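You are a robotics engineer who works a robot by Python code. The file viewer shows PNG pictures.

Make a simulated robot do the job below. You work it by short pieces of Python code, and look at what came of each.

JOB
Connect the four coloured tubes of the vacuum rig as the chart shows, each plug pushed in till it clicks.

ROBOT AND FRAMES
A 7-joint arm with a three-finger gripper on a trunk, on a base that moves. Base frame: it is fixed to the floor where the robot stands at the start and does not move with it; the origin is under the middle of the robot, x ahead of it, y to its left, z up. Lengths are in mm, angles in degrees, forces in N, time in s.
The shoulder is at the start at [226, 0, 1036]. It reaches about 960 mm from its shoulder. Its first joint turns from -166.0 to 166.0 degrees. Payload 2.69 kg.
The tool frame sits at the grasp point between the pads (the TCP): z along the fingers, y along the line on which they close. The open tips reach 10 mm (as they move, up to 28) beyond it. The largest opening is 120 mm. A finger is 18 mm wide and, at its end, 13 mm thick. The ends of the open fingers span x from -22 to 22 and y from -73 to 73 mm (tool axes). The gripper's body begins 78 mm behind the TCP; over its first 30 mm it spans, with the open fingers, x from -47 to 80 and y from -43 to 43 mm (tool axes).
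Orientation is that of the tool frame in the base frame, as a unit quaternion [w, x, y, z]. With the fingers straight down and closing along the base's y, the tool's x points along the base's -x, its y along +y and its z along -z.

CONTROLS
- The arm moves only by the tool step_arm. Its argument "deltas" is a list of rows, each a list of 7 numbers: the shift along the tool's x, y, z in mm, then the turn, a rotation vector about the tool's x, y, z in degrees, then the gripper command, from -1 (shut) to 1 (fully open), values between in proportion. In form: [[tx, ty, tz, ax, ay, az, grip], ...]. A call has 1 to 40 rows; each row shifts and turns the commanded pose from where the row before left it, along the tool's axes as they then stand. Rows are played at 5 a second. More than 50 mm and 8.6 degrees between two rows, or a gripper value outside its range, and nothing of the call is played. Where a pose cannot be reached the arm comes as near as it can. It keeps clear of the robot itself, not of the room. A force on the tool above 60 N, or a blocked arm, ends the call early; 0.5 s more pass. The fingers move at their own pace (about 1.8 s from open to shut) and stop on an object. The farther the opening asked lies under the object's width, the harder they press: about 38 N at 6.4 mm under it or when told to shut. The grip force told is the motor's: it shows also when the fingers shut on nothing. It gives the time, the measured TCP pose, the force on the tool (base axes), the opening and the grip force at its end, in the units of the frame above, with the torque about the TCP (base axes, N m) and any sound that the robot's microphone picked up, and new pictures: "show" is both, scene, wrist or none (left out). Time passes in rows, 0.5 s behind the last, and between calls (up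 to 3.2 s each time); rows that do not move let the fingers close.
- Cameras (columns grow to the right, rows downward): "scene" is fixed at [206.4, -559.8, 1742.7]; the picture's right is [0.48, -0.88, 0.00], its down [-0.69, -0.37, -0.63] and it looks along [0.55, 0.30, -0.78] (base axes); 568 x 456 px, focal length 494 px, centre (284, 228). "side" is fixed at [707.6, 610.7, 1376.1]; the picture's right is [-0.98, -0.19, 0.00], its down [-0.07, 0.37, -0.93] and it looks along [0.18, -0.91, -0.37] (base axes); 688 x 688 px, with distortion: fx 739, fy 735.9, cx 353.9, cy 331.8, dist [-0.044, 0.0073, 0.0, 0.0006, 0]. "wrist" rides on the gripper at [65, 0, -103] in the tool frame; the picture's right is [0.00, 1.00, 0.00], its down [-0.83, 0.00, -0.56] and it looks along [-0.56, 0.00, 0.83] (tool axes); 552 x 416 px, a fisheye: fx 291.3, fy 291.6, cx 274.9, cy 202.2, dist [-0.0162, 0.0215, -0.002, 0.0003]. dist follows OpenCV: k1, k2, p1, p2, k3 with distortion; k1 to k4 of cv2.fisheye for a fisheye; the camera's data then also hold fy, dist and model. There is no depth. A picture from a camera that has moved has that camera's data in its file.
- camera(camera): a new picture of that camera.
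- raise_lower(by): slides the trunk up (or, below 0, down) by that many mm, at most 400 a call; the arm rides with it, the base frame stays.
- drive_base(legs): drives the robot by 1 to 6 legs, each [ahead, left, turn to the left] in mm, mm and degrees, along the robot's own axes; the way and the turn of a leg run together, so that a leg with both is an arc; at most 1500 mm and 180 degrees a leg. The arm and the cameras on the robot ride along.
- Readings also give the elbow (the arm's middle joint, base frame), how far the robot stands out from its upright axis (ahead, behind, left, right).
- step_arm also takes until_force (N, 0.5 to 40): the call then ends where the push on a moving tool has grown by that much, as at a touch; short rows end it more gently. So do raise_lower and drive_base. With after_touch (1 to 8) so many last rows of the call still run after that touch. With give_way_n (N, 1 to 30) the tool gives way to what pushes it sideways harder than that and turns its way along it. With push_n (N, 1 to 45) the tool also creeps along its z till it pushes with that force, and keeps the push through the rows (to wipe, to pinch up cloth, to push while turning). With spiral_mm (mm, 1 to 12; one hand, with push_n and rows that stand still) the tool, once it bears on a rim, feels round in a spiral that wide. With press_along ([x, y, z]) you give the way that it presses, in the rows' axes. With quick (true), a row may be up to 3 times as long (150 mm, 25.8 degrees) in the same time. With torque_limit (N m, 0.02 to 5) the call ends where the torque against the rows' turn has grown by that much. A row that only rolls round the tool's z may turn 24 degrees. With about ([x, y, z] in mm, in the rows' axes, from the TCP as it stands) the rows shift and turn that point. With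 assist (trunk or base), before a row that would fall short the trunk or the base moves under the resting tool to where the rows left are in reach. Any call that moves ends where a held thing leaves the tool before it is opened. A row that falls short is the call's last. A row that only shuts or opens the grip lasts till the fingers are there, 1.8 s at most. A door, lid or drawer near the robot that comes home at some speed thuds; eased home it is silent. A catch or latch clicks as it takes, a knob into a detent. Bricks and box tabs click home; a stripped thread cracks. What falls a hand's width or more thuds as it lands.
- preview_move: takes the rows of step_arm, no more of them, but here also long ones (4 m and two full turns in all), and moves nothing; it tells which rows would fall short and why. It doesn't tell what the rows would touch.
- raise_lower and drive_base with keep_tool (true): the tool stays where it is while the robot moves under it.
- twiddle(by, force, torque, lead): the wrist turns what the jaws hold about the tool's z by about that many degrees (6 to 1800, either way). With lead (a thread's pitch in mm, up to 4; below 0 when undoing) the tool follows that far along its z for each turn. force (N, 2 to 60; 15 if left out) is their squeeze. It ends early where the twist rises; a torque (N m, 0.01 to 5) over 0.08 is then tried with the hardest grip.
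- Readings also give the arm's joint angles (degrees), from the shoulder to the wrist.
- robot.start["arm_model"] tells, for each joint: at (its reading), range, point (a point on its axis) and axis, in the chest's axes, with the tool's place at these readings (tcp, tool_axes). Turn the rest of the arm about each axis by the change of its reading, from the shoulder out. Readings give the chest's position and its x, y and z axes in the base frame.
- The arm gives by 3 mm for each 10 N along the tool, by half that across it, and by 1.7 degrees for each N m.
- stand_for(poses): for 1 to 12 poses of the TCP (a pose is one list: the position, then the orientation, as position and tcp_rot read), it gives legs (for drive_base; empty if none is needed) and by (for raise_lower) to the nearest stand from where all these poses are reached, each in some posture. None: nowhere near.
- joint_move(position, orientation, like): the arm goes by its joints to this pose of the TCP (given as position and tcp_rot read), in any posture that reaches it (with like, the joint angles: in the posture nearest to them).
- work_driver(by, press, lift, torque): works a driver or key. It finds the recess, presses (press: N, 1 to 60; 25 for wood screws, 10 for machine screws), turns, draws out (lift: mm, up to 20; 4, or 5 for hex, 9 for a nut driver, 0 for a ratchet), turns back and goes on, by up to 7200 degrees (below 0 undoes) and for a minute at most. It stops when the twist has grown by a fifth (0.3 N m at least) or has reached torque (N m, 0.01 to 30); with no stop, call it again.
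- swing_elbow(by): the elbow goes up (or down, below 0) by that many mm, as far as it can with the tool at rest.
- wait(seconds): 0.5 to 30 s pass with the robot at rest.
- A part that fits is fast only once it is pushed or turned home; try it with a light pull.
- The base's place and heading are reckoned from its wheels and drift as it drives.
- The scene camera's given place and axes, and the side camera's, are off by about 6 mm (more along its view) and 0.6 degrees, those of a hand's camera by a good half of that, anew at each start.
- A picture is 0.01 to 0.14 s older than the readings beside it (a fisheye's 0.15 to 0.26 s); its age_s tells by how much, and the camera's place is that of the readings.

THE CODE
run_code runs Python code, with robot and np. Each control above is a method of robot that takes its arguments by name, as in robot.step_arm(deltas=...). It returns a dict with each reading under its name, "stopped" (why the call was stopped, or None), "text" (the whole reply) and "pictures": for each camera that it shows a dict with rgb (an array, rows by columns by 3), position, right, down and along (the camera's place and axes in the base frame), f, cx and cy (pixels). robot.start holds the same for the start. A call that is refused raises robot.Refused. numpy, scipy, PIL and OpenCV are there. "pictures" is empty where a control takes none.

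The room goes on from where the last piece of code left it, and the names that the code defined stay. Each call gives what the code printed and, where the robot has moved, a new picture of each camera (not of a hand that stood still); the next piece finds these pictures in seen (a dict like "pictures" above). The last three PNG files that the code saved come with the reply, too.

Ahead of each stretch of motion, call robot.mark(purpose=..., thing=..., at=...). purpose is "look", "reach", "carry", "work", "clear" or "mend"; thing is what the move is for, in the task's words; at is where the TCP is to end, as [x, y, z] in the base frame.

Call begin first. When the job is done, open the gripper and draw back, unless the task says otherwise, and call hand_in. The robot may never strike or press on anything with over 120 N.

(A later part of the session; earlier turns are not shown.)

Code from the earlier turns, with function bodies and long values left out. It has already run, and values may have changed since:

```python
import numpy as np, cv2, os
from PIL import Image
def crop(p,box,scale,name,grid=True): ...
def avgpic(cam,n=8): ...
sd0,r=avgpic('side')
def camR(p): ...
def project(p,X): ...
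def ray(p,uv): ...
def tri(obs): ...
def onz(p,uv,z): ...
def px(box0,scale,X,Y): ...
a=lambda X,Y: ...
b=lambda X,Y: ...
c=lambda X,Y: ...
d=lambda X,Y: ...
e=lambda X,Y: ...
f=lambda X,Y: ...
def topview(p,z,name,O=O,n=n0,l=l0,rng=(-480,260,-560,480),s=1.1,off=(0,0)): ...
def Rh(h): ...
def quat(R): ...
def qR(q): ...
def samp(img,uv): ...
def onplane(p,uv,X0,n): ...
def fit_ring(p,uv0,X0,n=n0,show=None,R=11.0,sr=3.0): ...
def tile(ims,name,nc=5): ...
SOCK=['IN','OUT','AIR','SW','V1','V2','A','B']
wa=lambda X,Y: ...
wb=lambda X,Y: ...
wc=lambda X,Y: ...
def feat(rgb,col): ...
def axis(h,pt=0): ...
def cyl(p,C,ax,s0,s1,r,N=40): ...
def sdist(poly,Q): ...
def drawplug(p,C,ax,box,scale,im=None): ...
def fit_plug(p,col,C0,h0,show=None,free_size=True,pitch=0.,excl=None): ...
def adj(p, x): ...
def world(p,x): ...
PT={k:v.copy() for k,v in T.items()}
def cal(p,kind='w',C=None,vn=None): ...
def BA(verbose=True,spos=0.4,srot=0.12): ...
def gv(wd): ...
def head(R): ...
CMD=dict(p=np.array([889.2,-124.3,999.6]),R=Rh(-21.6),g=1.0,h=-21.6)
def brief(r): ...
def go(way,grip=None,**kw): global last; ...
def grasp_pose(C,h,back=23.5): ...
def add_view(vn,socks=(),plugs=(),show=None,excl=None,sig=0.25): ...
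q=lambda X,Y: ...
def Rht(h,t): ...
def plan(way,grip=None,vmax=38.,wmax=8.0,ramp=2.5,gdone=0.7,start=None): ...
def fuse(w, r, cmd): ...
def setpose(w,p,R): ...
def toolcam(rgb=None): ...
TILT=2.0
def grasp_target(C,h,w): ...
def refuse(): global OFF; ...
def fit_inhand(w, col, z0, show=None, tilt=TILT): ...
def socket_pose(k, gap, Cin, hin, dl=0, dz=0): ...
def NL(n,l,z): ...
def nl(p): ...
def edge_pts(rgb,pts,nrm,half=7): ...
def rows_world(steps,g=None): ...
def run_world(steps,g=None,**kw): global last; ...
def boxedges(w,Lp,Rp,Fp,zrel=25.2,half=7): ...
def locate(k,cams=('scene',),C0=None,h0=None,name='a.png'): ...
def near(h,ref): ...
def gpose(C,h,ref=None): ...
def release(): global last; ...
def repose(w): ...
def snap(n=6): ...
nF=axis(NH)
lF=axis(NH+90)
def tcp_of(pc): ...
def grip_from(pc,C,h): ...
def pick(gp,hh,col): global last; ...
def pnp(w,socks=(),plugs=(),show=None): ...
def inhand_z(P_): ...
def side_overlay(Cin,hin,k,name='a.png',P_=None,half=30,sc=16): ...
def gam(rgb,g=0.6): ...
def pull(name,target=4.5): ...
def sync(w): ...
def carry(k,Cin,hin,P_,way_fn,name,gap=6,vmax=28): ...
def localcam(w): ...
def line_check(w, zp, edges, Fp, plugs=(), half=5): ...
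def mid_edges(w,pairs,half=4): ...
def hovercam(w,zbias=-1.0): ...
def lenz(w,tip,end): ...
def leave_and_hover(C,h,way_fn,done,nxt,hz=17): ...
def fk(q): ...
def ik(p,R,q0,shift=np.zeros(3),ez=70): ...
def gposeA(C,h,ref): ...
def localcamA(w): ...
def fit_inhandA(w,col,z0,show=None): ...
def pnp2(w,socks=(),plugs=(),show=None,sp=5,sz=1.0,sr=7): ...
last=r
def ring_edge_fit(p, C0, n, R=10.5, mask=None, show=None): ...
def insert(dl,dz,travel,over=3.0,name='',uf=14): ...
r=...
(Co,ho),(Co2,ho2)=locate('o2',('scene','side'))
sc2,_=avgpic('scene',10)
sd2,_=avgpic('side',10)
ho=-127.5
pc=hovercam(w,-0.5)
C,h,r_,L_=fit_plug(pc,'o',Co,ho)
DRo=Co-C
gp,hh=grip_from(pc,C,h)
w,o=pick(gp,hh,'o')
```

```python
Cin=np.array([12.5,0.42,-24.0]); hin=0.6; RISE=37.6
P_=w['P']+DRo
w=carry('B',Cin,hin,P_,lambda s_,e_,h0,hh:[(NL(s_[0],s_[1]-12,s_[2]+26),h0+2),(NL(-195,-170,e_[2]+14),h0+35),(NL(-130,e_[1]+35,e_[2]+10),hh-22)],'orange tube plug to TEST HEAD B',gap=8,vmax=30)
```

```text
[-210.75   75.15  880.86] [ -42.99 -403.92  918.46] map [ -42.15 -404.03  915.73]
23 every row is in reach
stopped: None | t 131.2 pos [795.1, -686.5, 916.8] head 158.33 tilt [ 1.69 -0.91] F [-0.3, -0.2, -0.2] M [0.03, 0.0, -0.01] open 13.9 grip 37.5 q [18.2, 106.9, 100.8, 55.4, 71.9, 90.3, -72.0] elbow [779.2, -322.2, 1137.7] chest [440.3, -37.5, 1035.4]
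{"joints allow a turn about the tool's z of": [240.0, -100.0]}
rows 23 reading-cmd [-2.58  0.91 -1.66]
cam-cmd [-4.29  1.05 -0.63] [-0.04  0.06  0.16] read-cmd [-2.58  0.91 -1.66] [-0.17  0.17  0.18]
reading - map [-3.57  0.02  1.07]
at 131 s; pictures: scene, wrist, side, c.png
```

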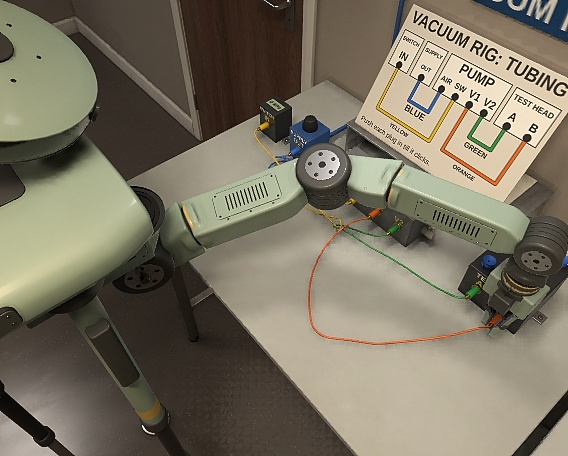

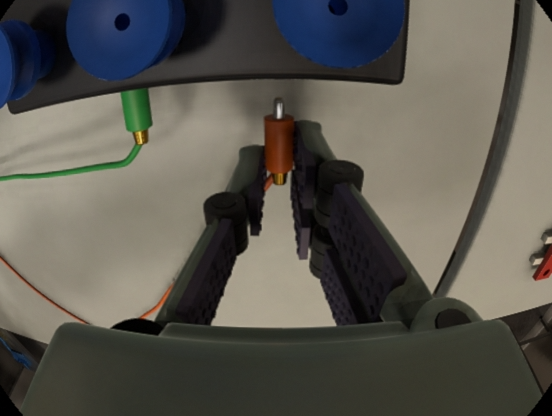

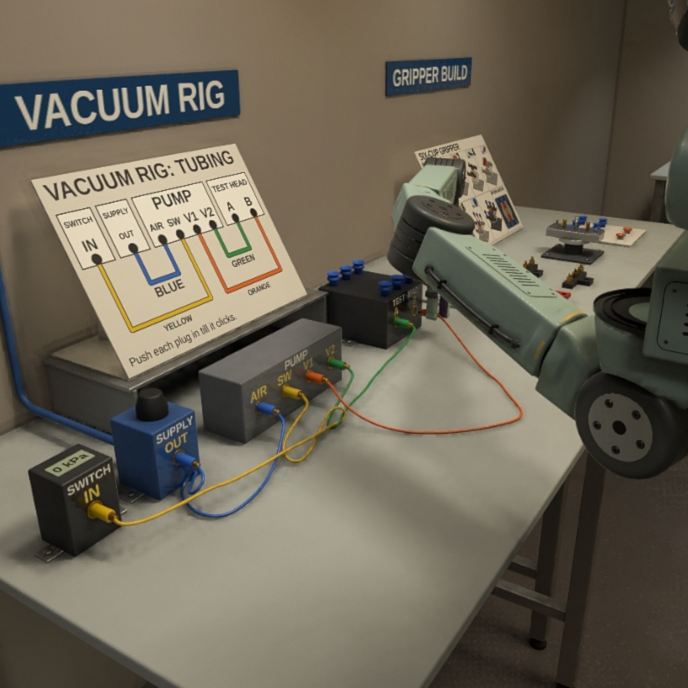

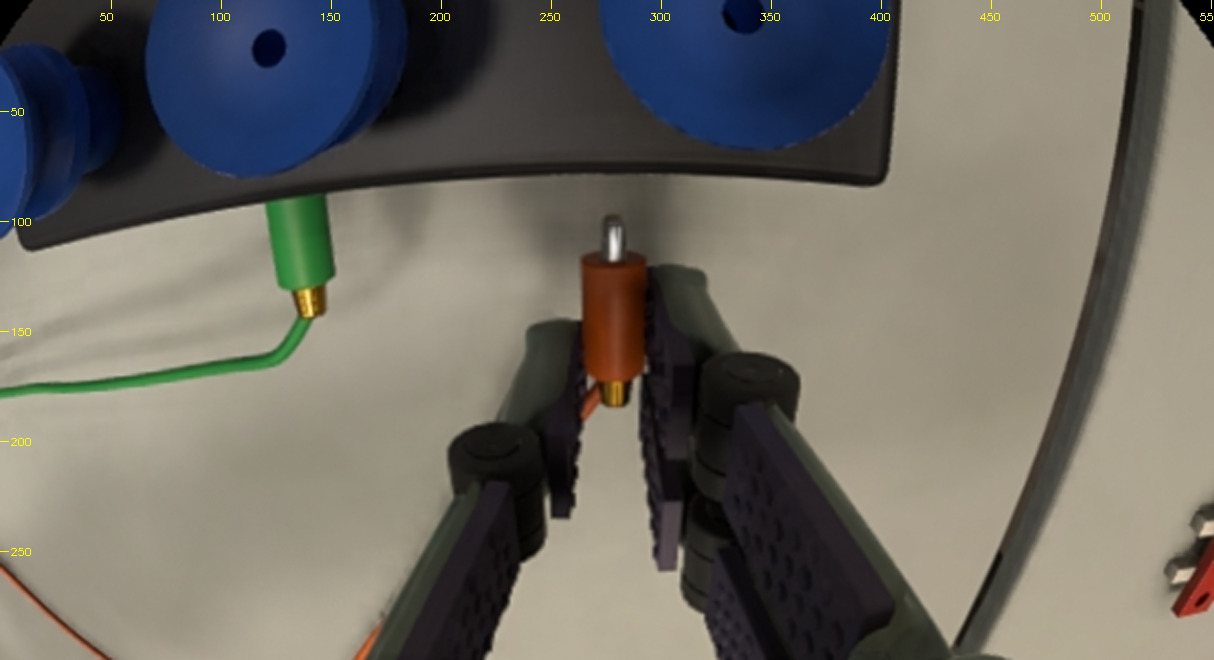

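```python
mg=mid_edges(w,[((121,98),(148,96)),((124,118),(150,116))],3)
line_check(w,-24.0,[(-35,[(408,20),(406,45),(404,65)]),(105,[(8,106)])],[(30,110),(70,100),(105,93),(170,84),(220,80),(280,78),(340,79),(385,83)],[(70,u) for u in mg],half=3)
qc=localcam(w); print('nose',onz(qc,(278.2,105),-24)); crop(gam(w['rgb']),(250,85,310,200),8,'a.png')
```

```text
socket -1 mm over plug: face x 49.75 yaw 0.71 socket y by edges [-0.64  1.05] by plugs [0.24 0.43]
socket +0 mm over plug: face x 49.88 yaw 0.71 socket y by edges [-0.18 -0.19] by plugs [-0.28 -0.09]
socket +1 mm over plug: face x 50.01 yaw 0.71 socket y by edges [ 0.28 -1.44] by plugs [-0.79 -0.61]
nose [ 31.41   0.99 -24.  ]
at 131 s; pictures: a.png
```

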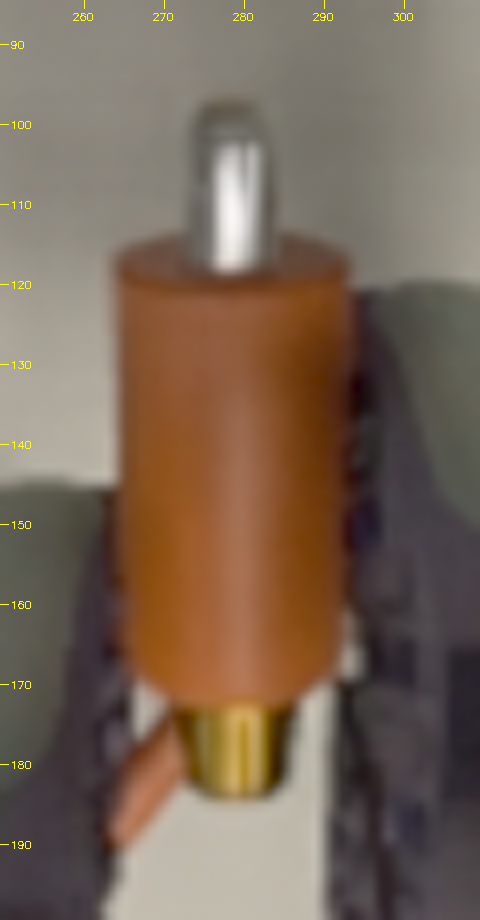

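```python
r=insert(-1.1,0.0,24.2,3.8,'orange tube plug into TEST HEAD B',uf=16)
w,_=avgpic('wrist',4); crop(w,(60,60,440,240),3,'c.png')
if 'snap' in str(r.get('heard')):
    r=pull('orange tube plug in TEST HEAD B',4.5)
    w,_=avgpic('wrist',4); crop(w,(60,60,440,240),3,'d.png')
    o=boxedges(w,[],[],[(215,158),(240,157),(255,157)],23.8,6)
```

```text
stopped: stopped in row 15: the force on the tool changed by as much as was asked; the commanded pose now lies on the row's line, as far along as the tool got | t 134.8 pos [811.2, -695.3, 917.0] head 158.10 tilt [ 1.55 -0.42] F [-4.1, 2.5, 0.1] M [0.0, 0.09, -0.02] open 13.9 grip 37.3 q [21.0, 105.6, 101.4, 47.9, 72.4, 91.8, -67.1] elbow [766.8, -334.2, 1129.4] chest [440.2, -37.5, 1035.5]
{"joints allow a turn about the tool's z of": [240.0, -110.0], 'heard': 'snap', 'stopped in row 15': "the force on the tool changed by as much as was asked; the commanded pose now lies on the row's line, as far along as the tool got"}
nl [ -27.53 -406.37  917.  ] F(n,l,z) [-4.73  0.84  0.1 ]
['heard: snap', "stopped in row 15: the force on the tool changed by as much as was asked; the commanded pose now lies on the row's line, as far along as the tool got"]
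moved [18.2  -2.36  0.2 ]
stopped: None | t 135.9 pos [811.1, -695.0, 916.7] head 157.97 tilt [ 1.92 -0.96] F [2.9, -4.4, -0.8] M [-0.1, -0.06, -0.11] open 13.9 grip 38.1 q [20.1, 105.9, 101.3, 49.8, 72.7, 90.9, -68.0] elbow [772.8, -329.0, 1127.2] chest [440.5, -37.8, 1035.4]
{'mean force': [3.93, -4.3, -0.63], "joints allow a turn about the tool's z of": [240.0, -100.0]}
nl [ -27.73 -406.13  916.7 ] F(n,l,z) [ 4.3  -3.05 -0.8 ]
dist 3.598736196646339 mean pull 5.2218910128754645
F [26.1  26.2  26.58]
at 136 s; pictures: scene, wrist, side, c.png, d.png
```

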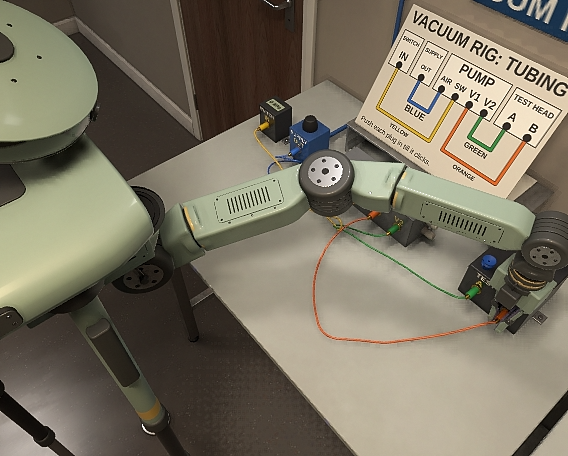

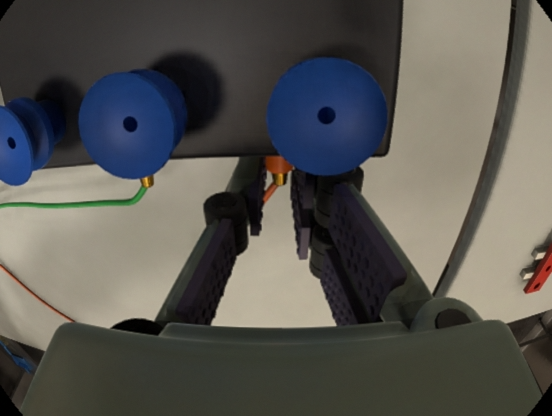

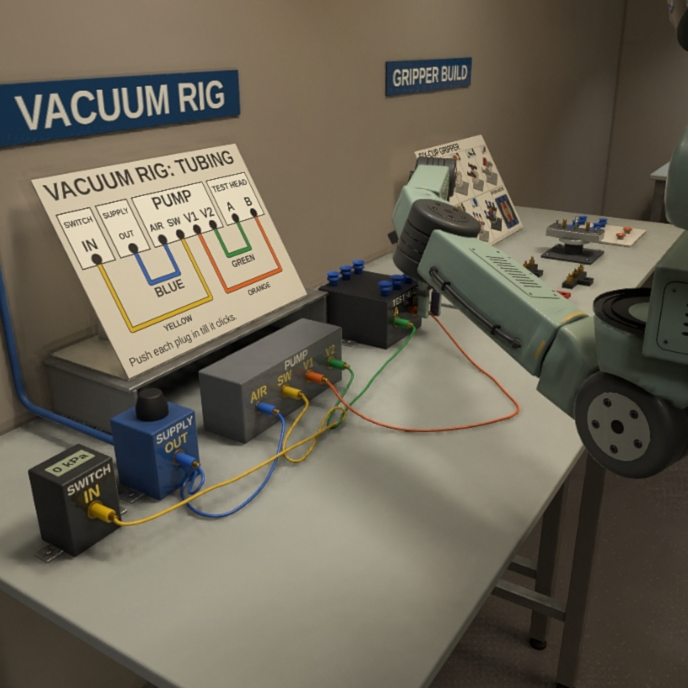

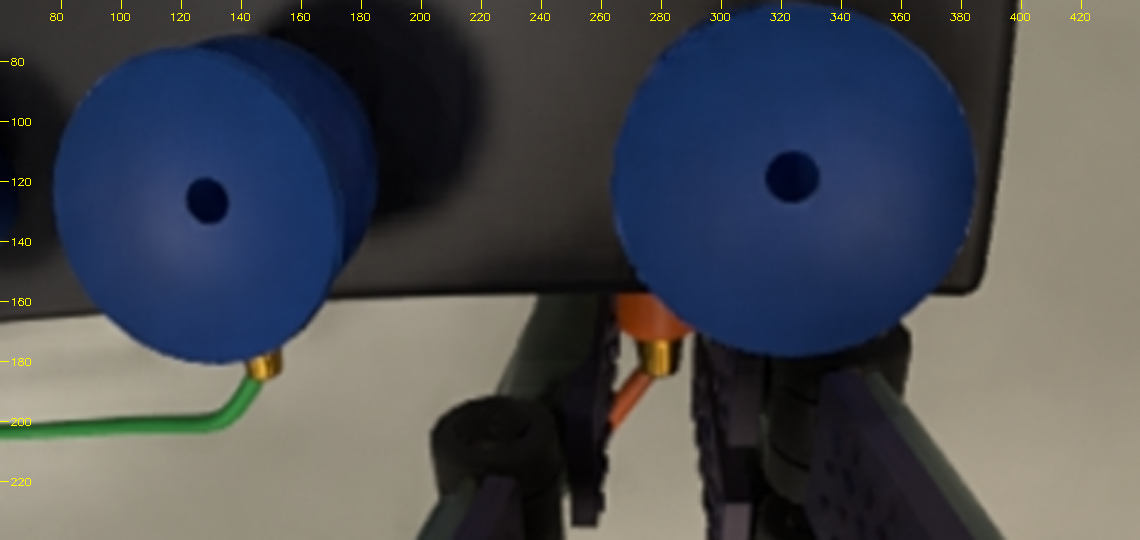

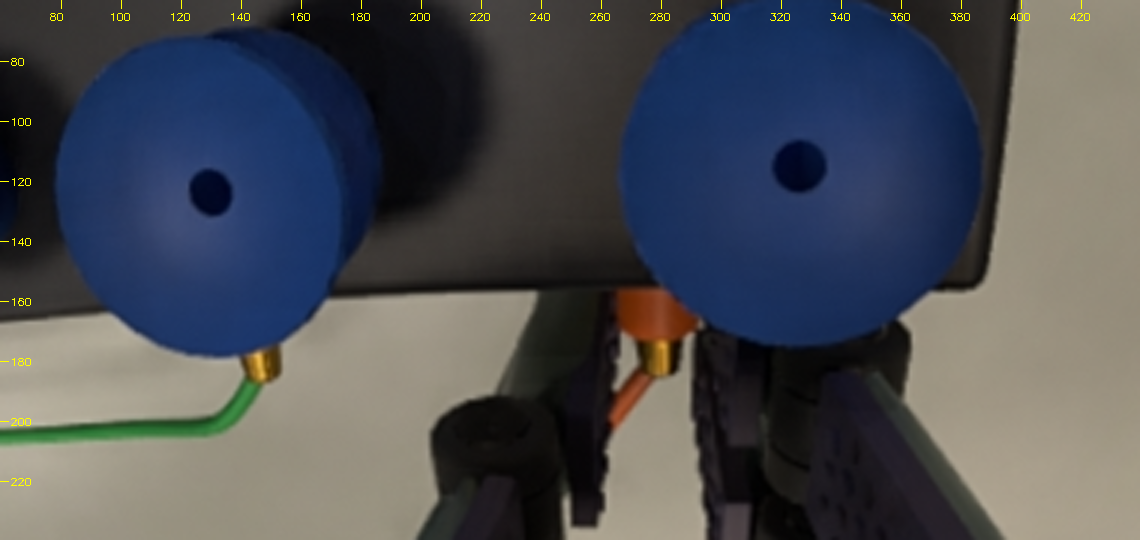

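```python
p0=np.array(last['position']); s_=nl(p0)
endp=NL(-210,-330,1030)
robot.mark(purpose='clear',thing='orange tube plug in TEST HEAD B',at=[float(v) for v in endp])
release(); CMD['p']=0.5*(p0+np.array(last['position'])); s_=nl(CMD['p']); h0=CMD['h']
rows,end=plan([(NL(s_[0]-10,s_[1],s_[2]+22),h0,TILT),(NL(-100,s_[1]+20,s_[2]+75),h0,1.0),(endp,h0,0.)],vmax=34,ramp=3)
for i,row in enumerate(rows): row[6]=float(CMD['g']+(1-CMD['g'])*np.clip((i-2)/5,0,1))
rows+= [[0,0,0,0,0,0,1.0]]; end['g']=1.0
tx=robot.preview_move(deltas=rows)['text']; print(tx)
if 'every row is in reach' in tx:
    r=robot.step_arm(deltas=rows); last=r; CMD.update(end); brief(r)
sc3,_=avgpic('scene',12); sd3,_=avgpic('side',12)
def seated_overlay(p,box,sc,name):
    im=None
    for k in SOCK: im=drawplug(p,PT[k]-nF*11.8,nF,box,sc,im)
    Image.fromarray(im).save(name)
crop(sc3,(240,90,560,360),3.8,'a.png',False)
seated_overlay(cal(sc3,'sc'),(240,90,560,360),3.8,'b.png')
crop(sd3,(10,260,540,580),2.4,'c.png',False)
```

```text
stopped: None | t 137.9 pos [811.5, -694.6, 918.5] head 158.43 tilt [ 1.76 -0.57] F [0.0, -0.3, 0.8] M [0.02, 0.02, 0.04] open 27.3 grip 0.1 q [20.5, 106.0, 101.3, 48.8, 72.4, 91.6, -68.0] elbow [771.5, -331.1, 1131.1] chest [440.2, -37.6, 1035.4]
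{'mean force': [-0.13, -0.07, 0.06], "joints allow a turn about the tool's z of": [240.0, -110.0]}
every row is in reach
stopped: None | t 140.4 pos [668.3, -557.3, 1030.3] head 158.44 tilt [ 0.18 -0.27] F [0.3, 0.2, -0.7] M [-0.03, -0.02, -0.02] open 120.0 grip 0.0 q [1.7, 116.1, 79.9, 92.1, 63.6, 98.1, -97.9] elbow [813.9, -231.2, 1200.0] chest [438.7, -37.8, 1036.5]
{"joints allow a turn about the tool's z of": [270.0, -70.0]}
at 140 s; pictures: scene, wrist, side, a.png, b.png, c.png
```

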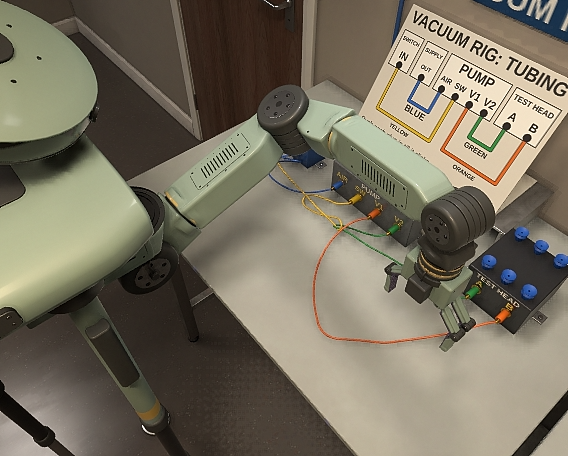

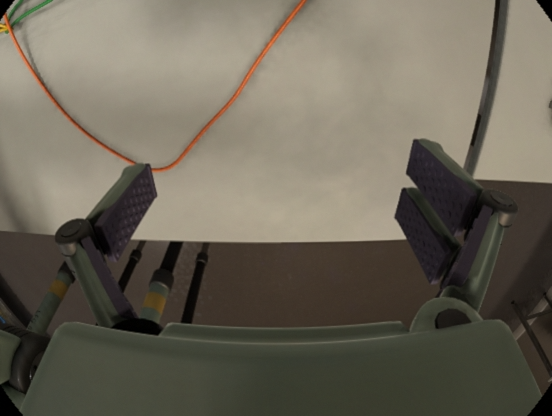

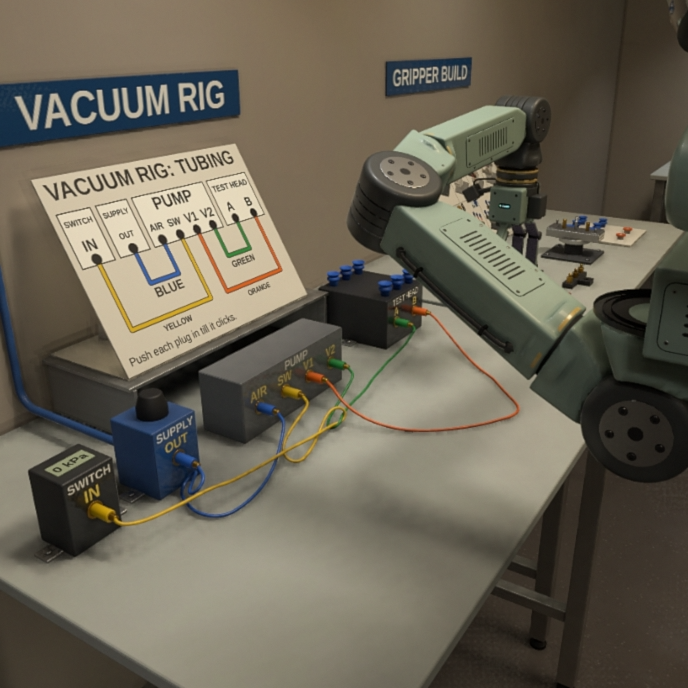

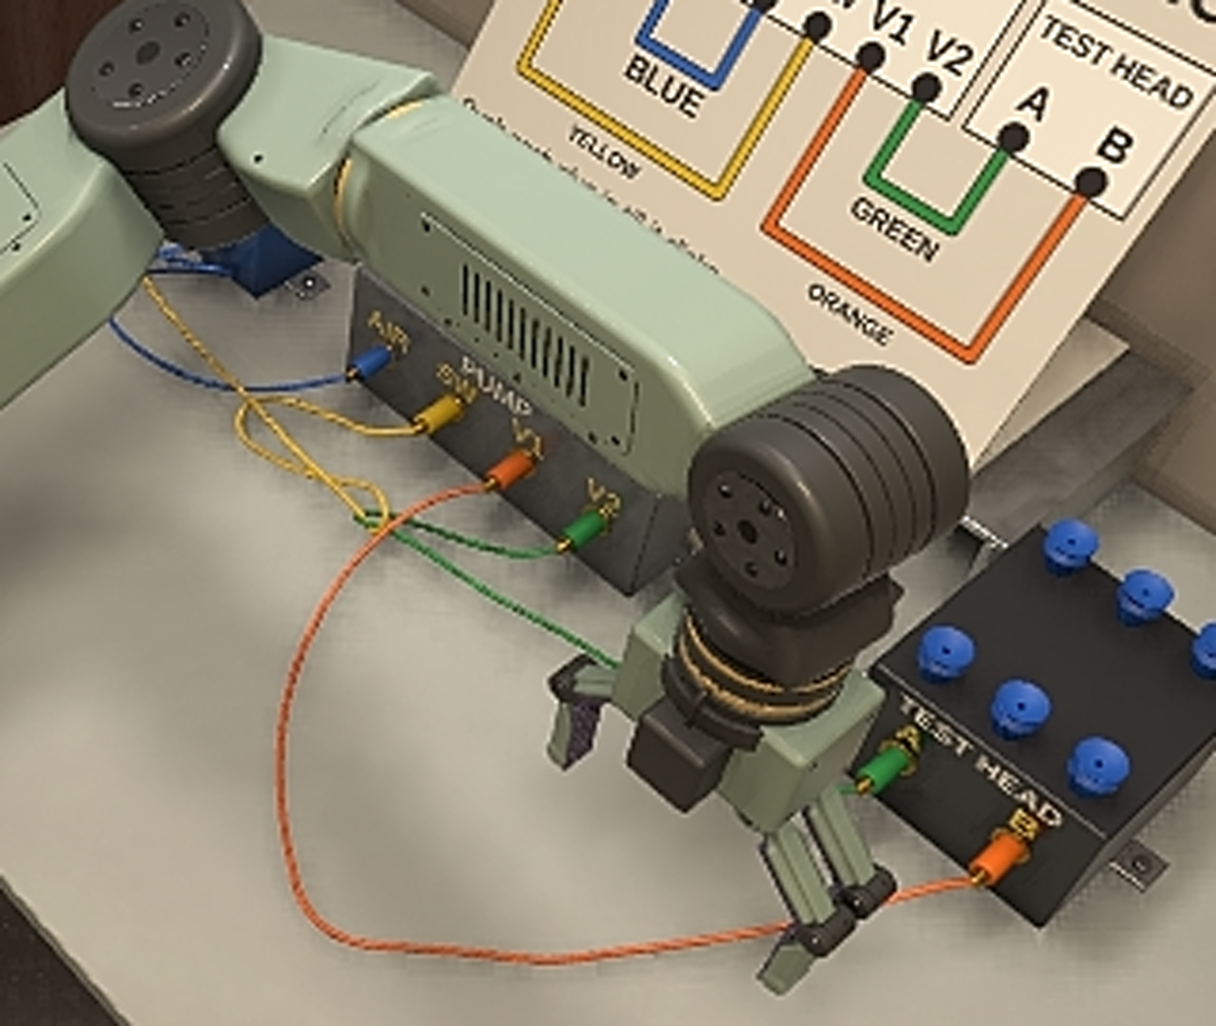

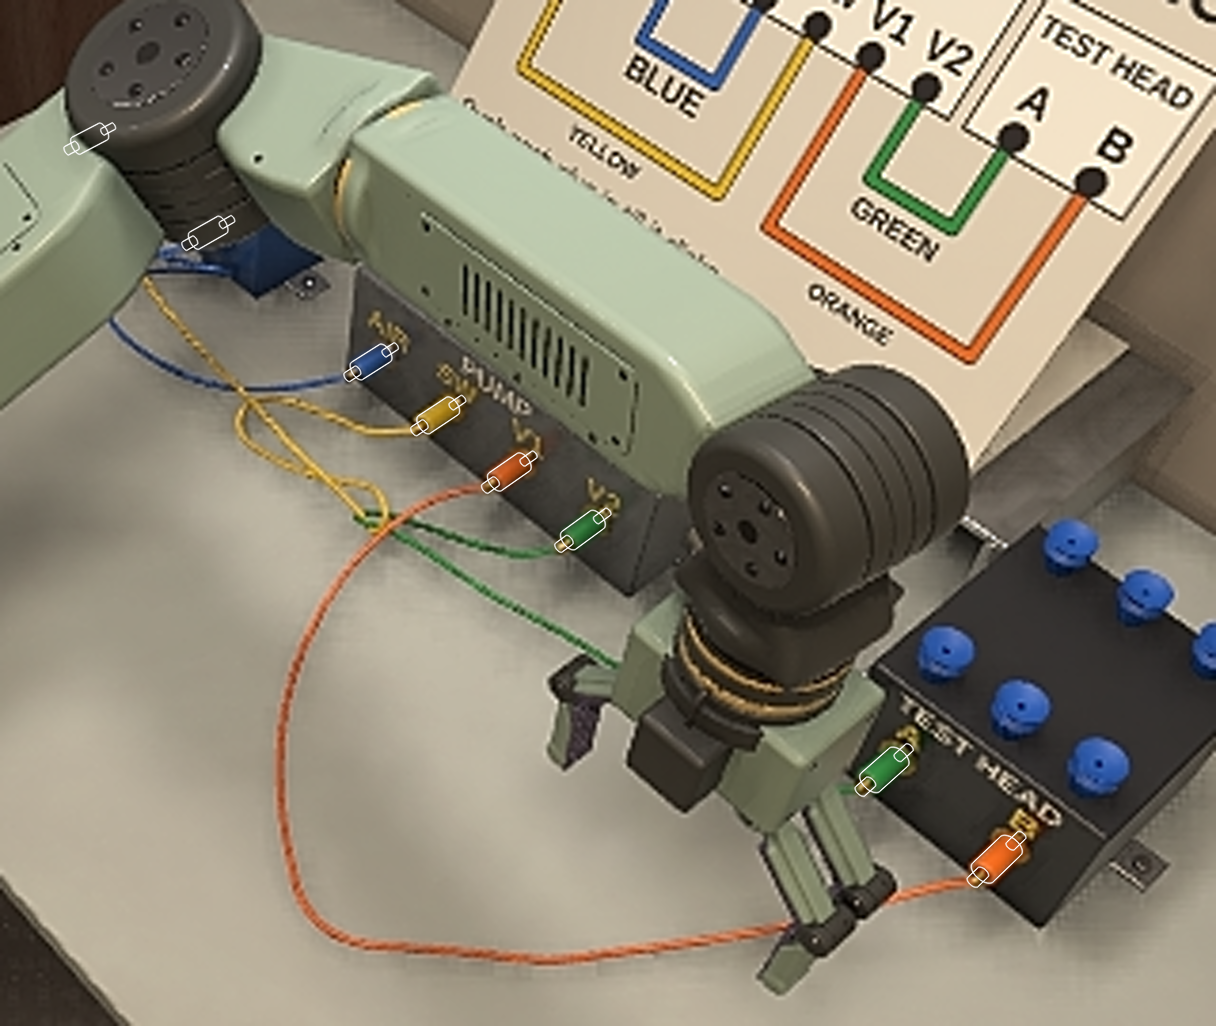

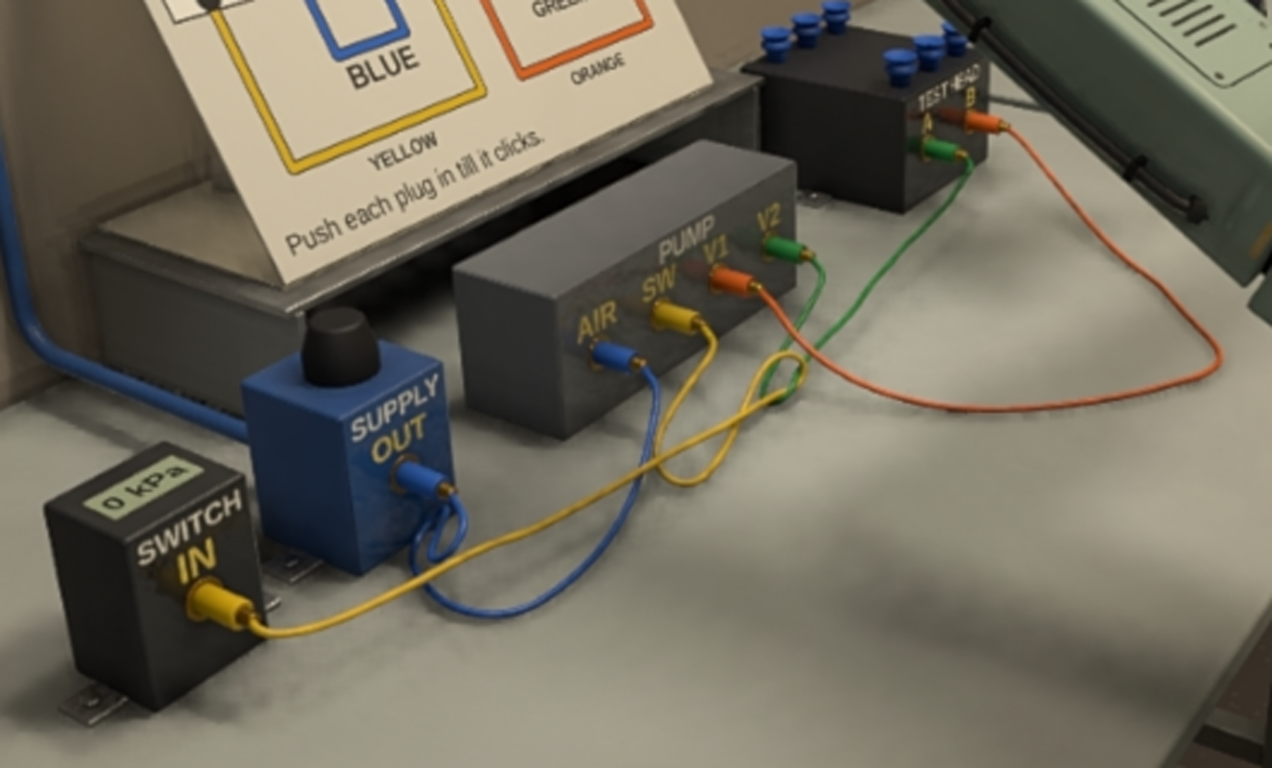

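```python
seated_overlay(cal(sd3,'sd'),(60,290,440,540),3.2,'a.png')
df=np.abs(sd3['rgb'].astype(int)-sd0['rgb'].astype(int)).max(2); Image.fromarray(cv2.resize(np.clip(df*4,0,255).astype(np.uint8)[120:600,:480],None,fx=2,fy=2)).save('b.png')
```

```text
at 140 s; pictures: a.png, b.png
```

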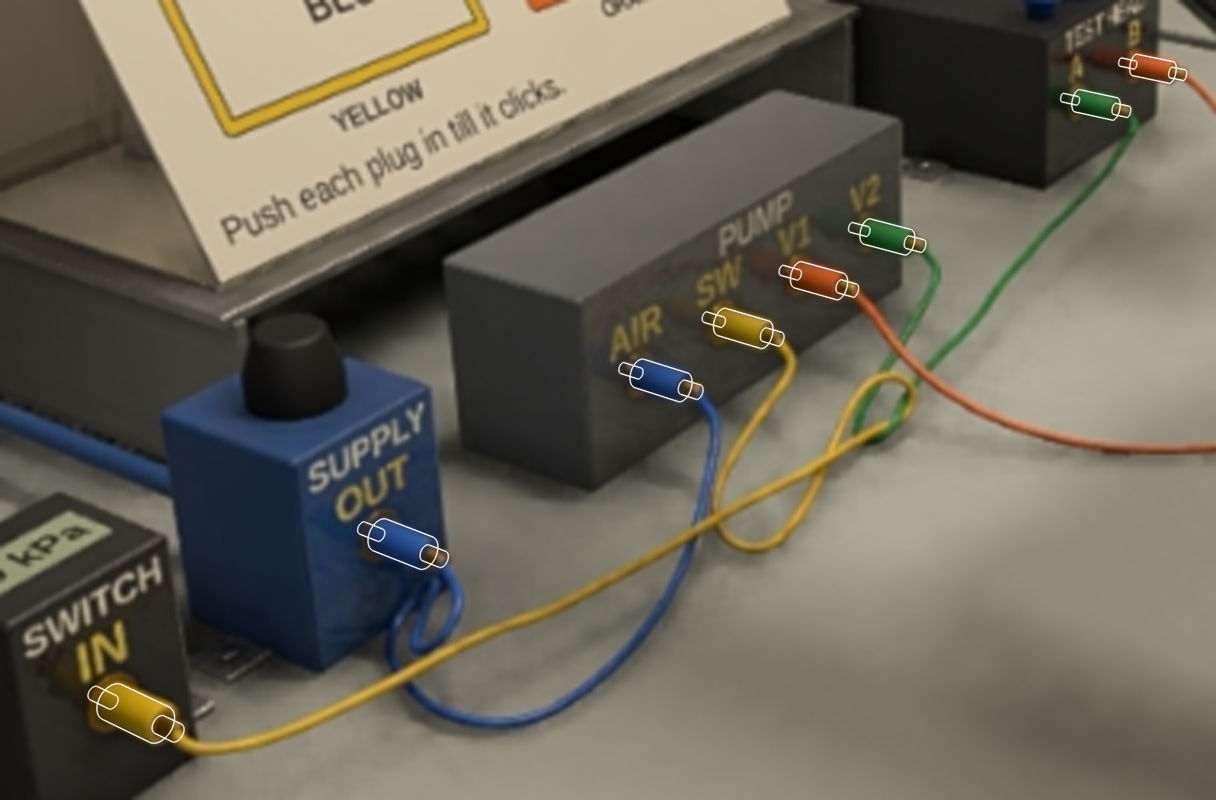

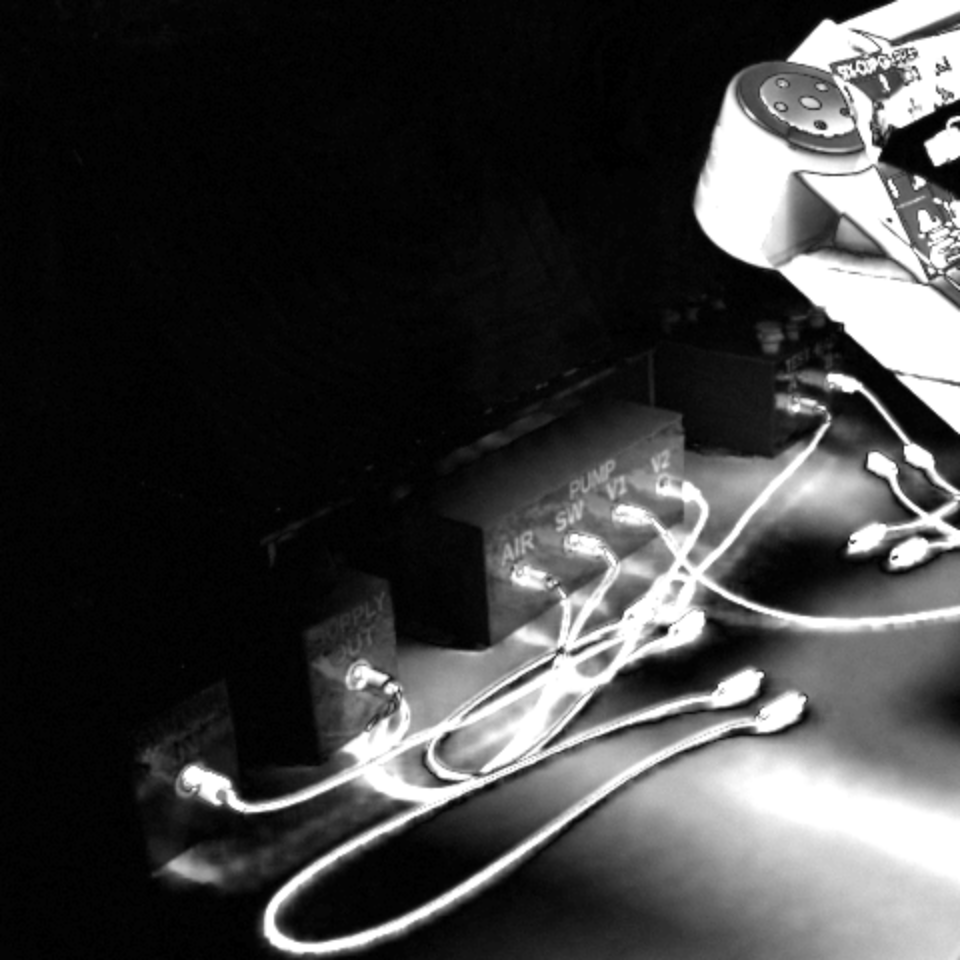

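Request:
hand_in()

```text
Handed in.
```

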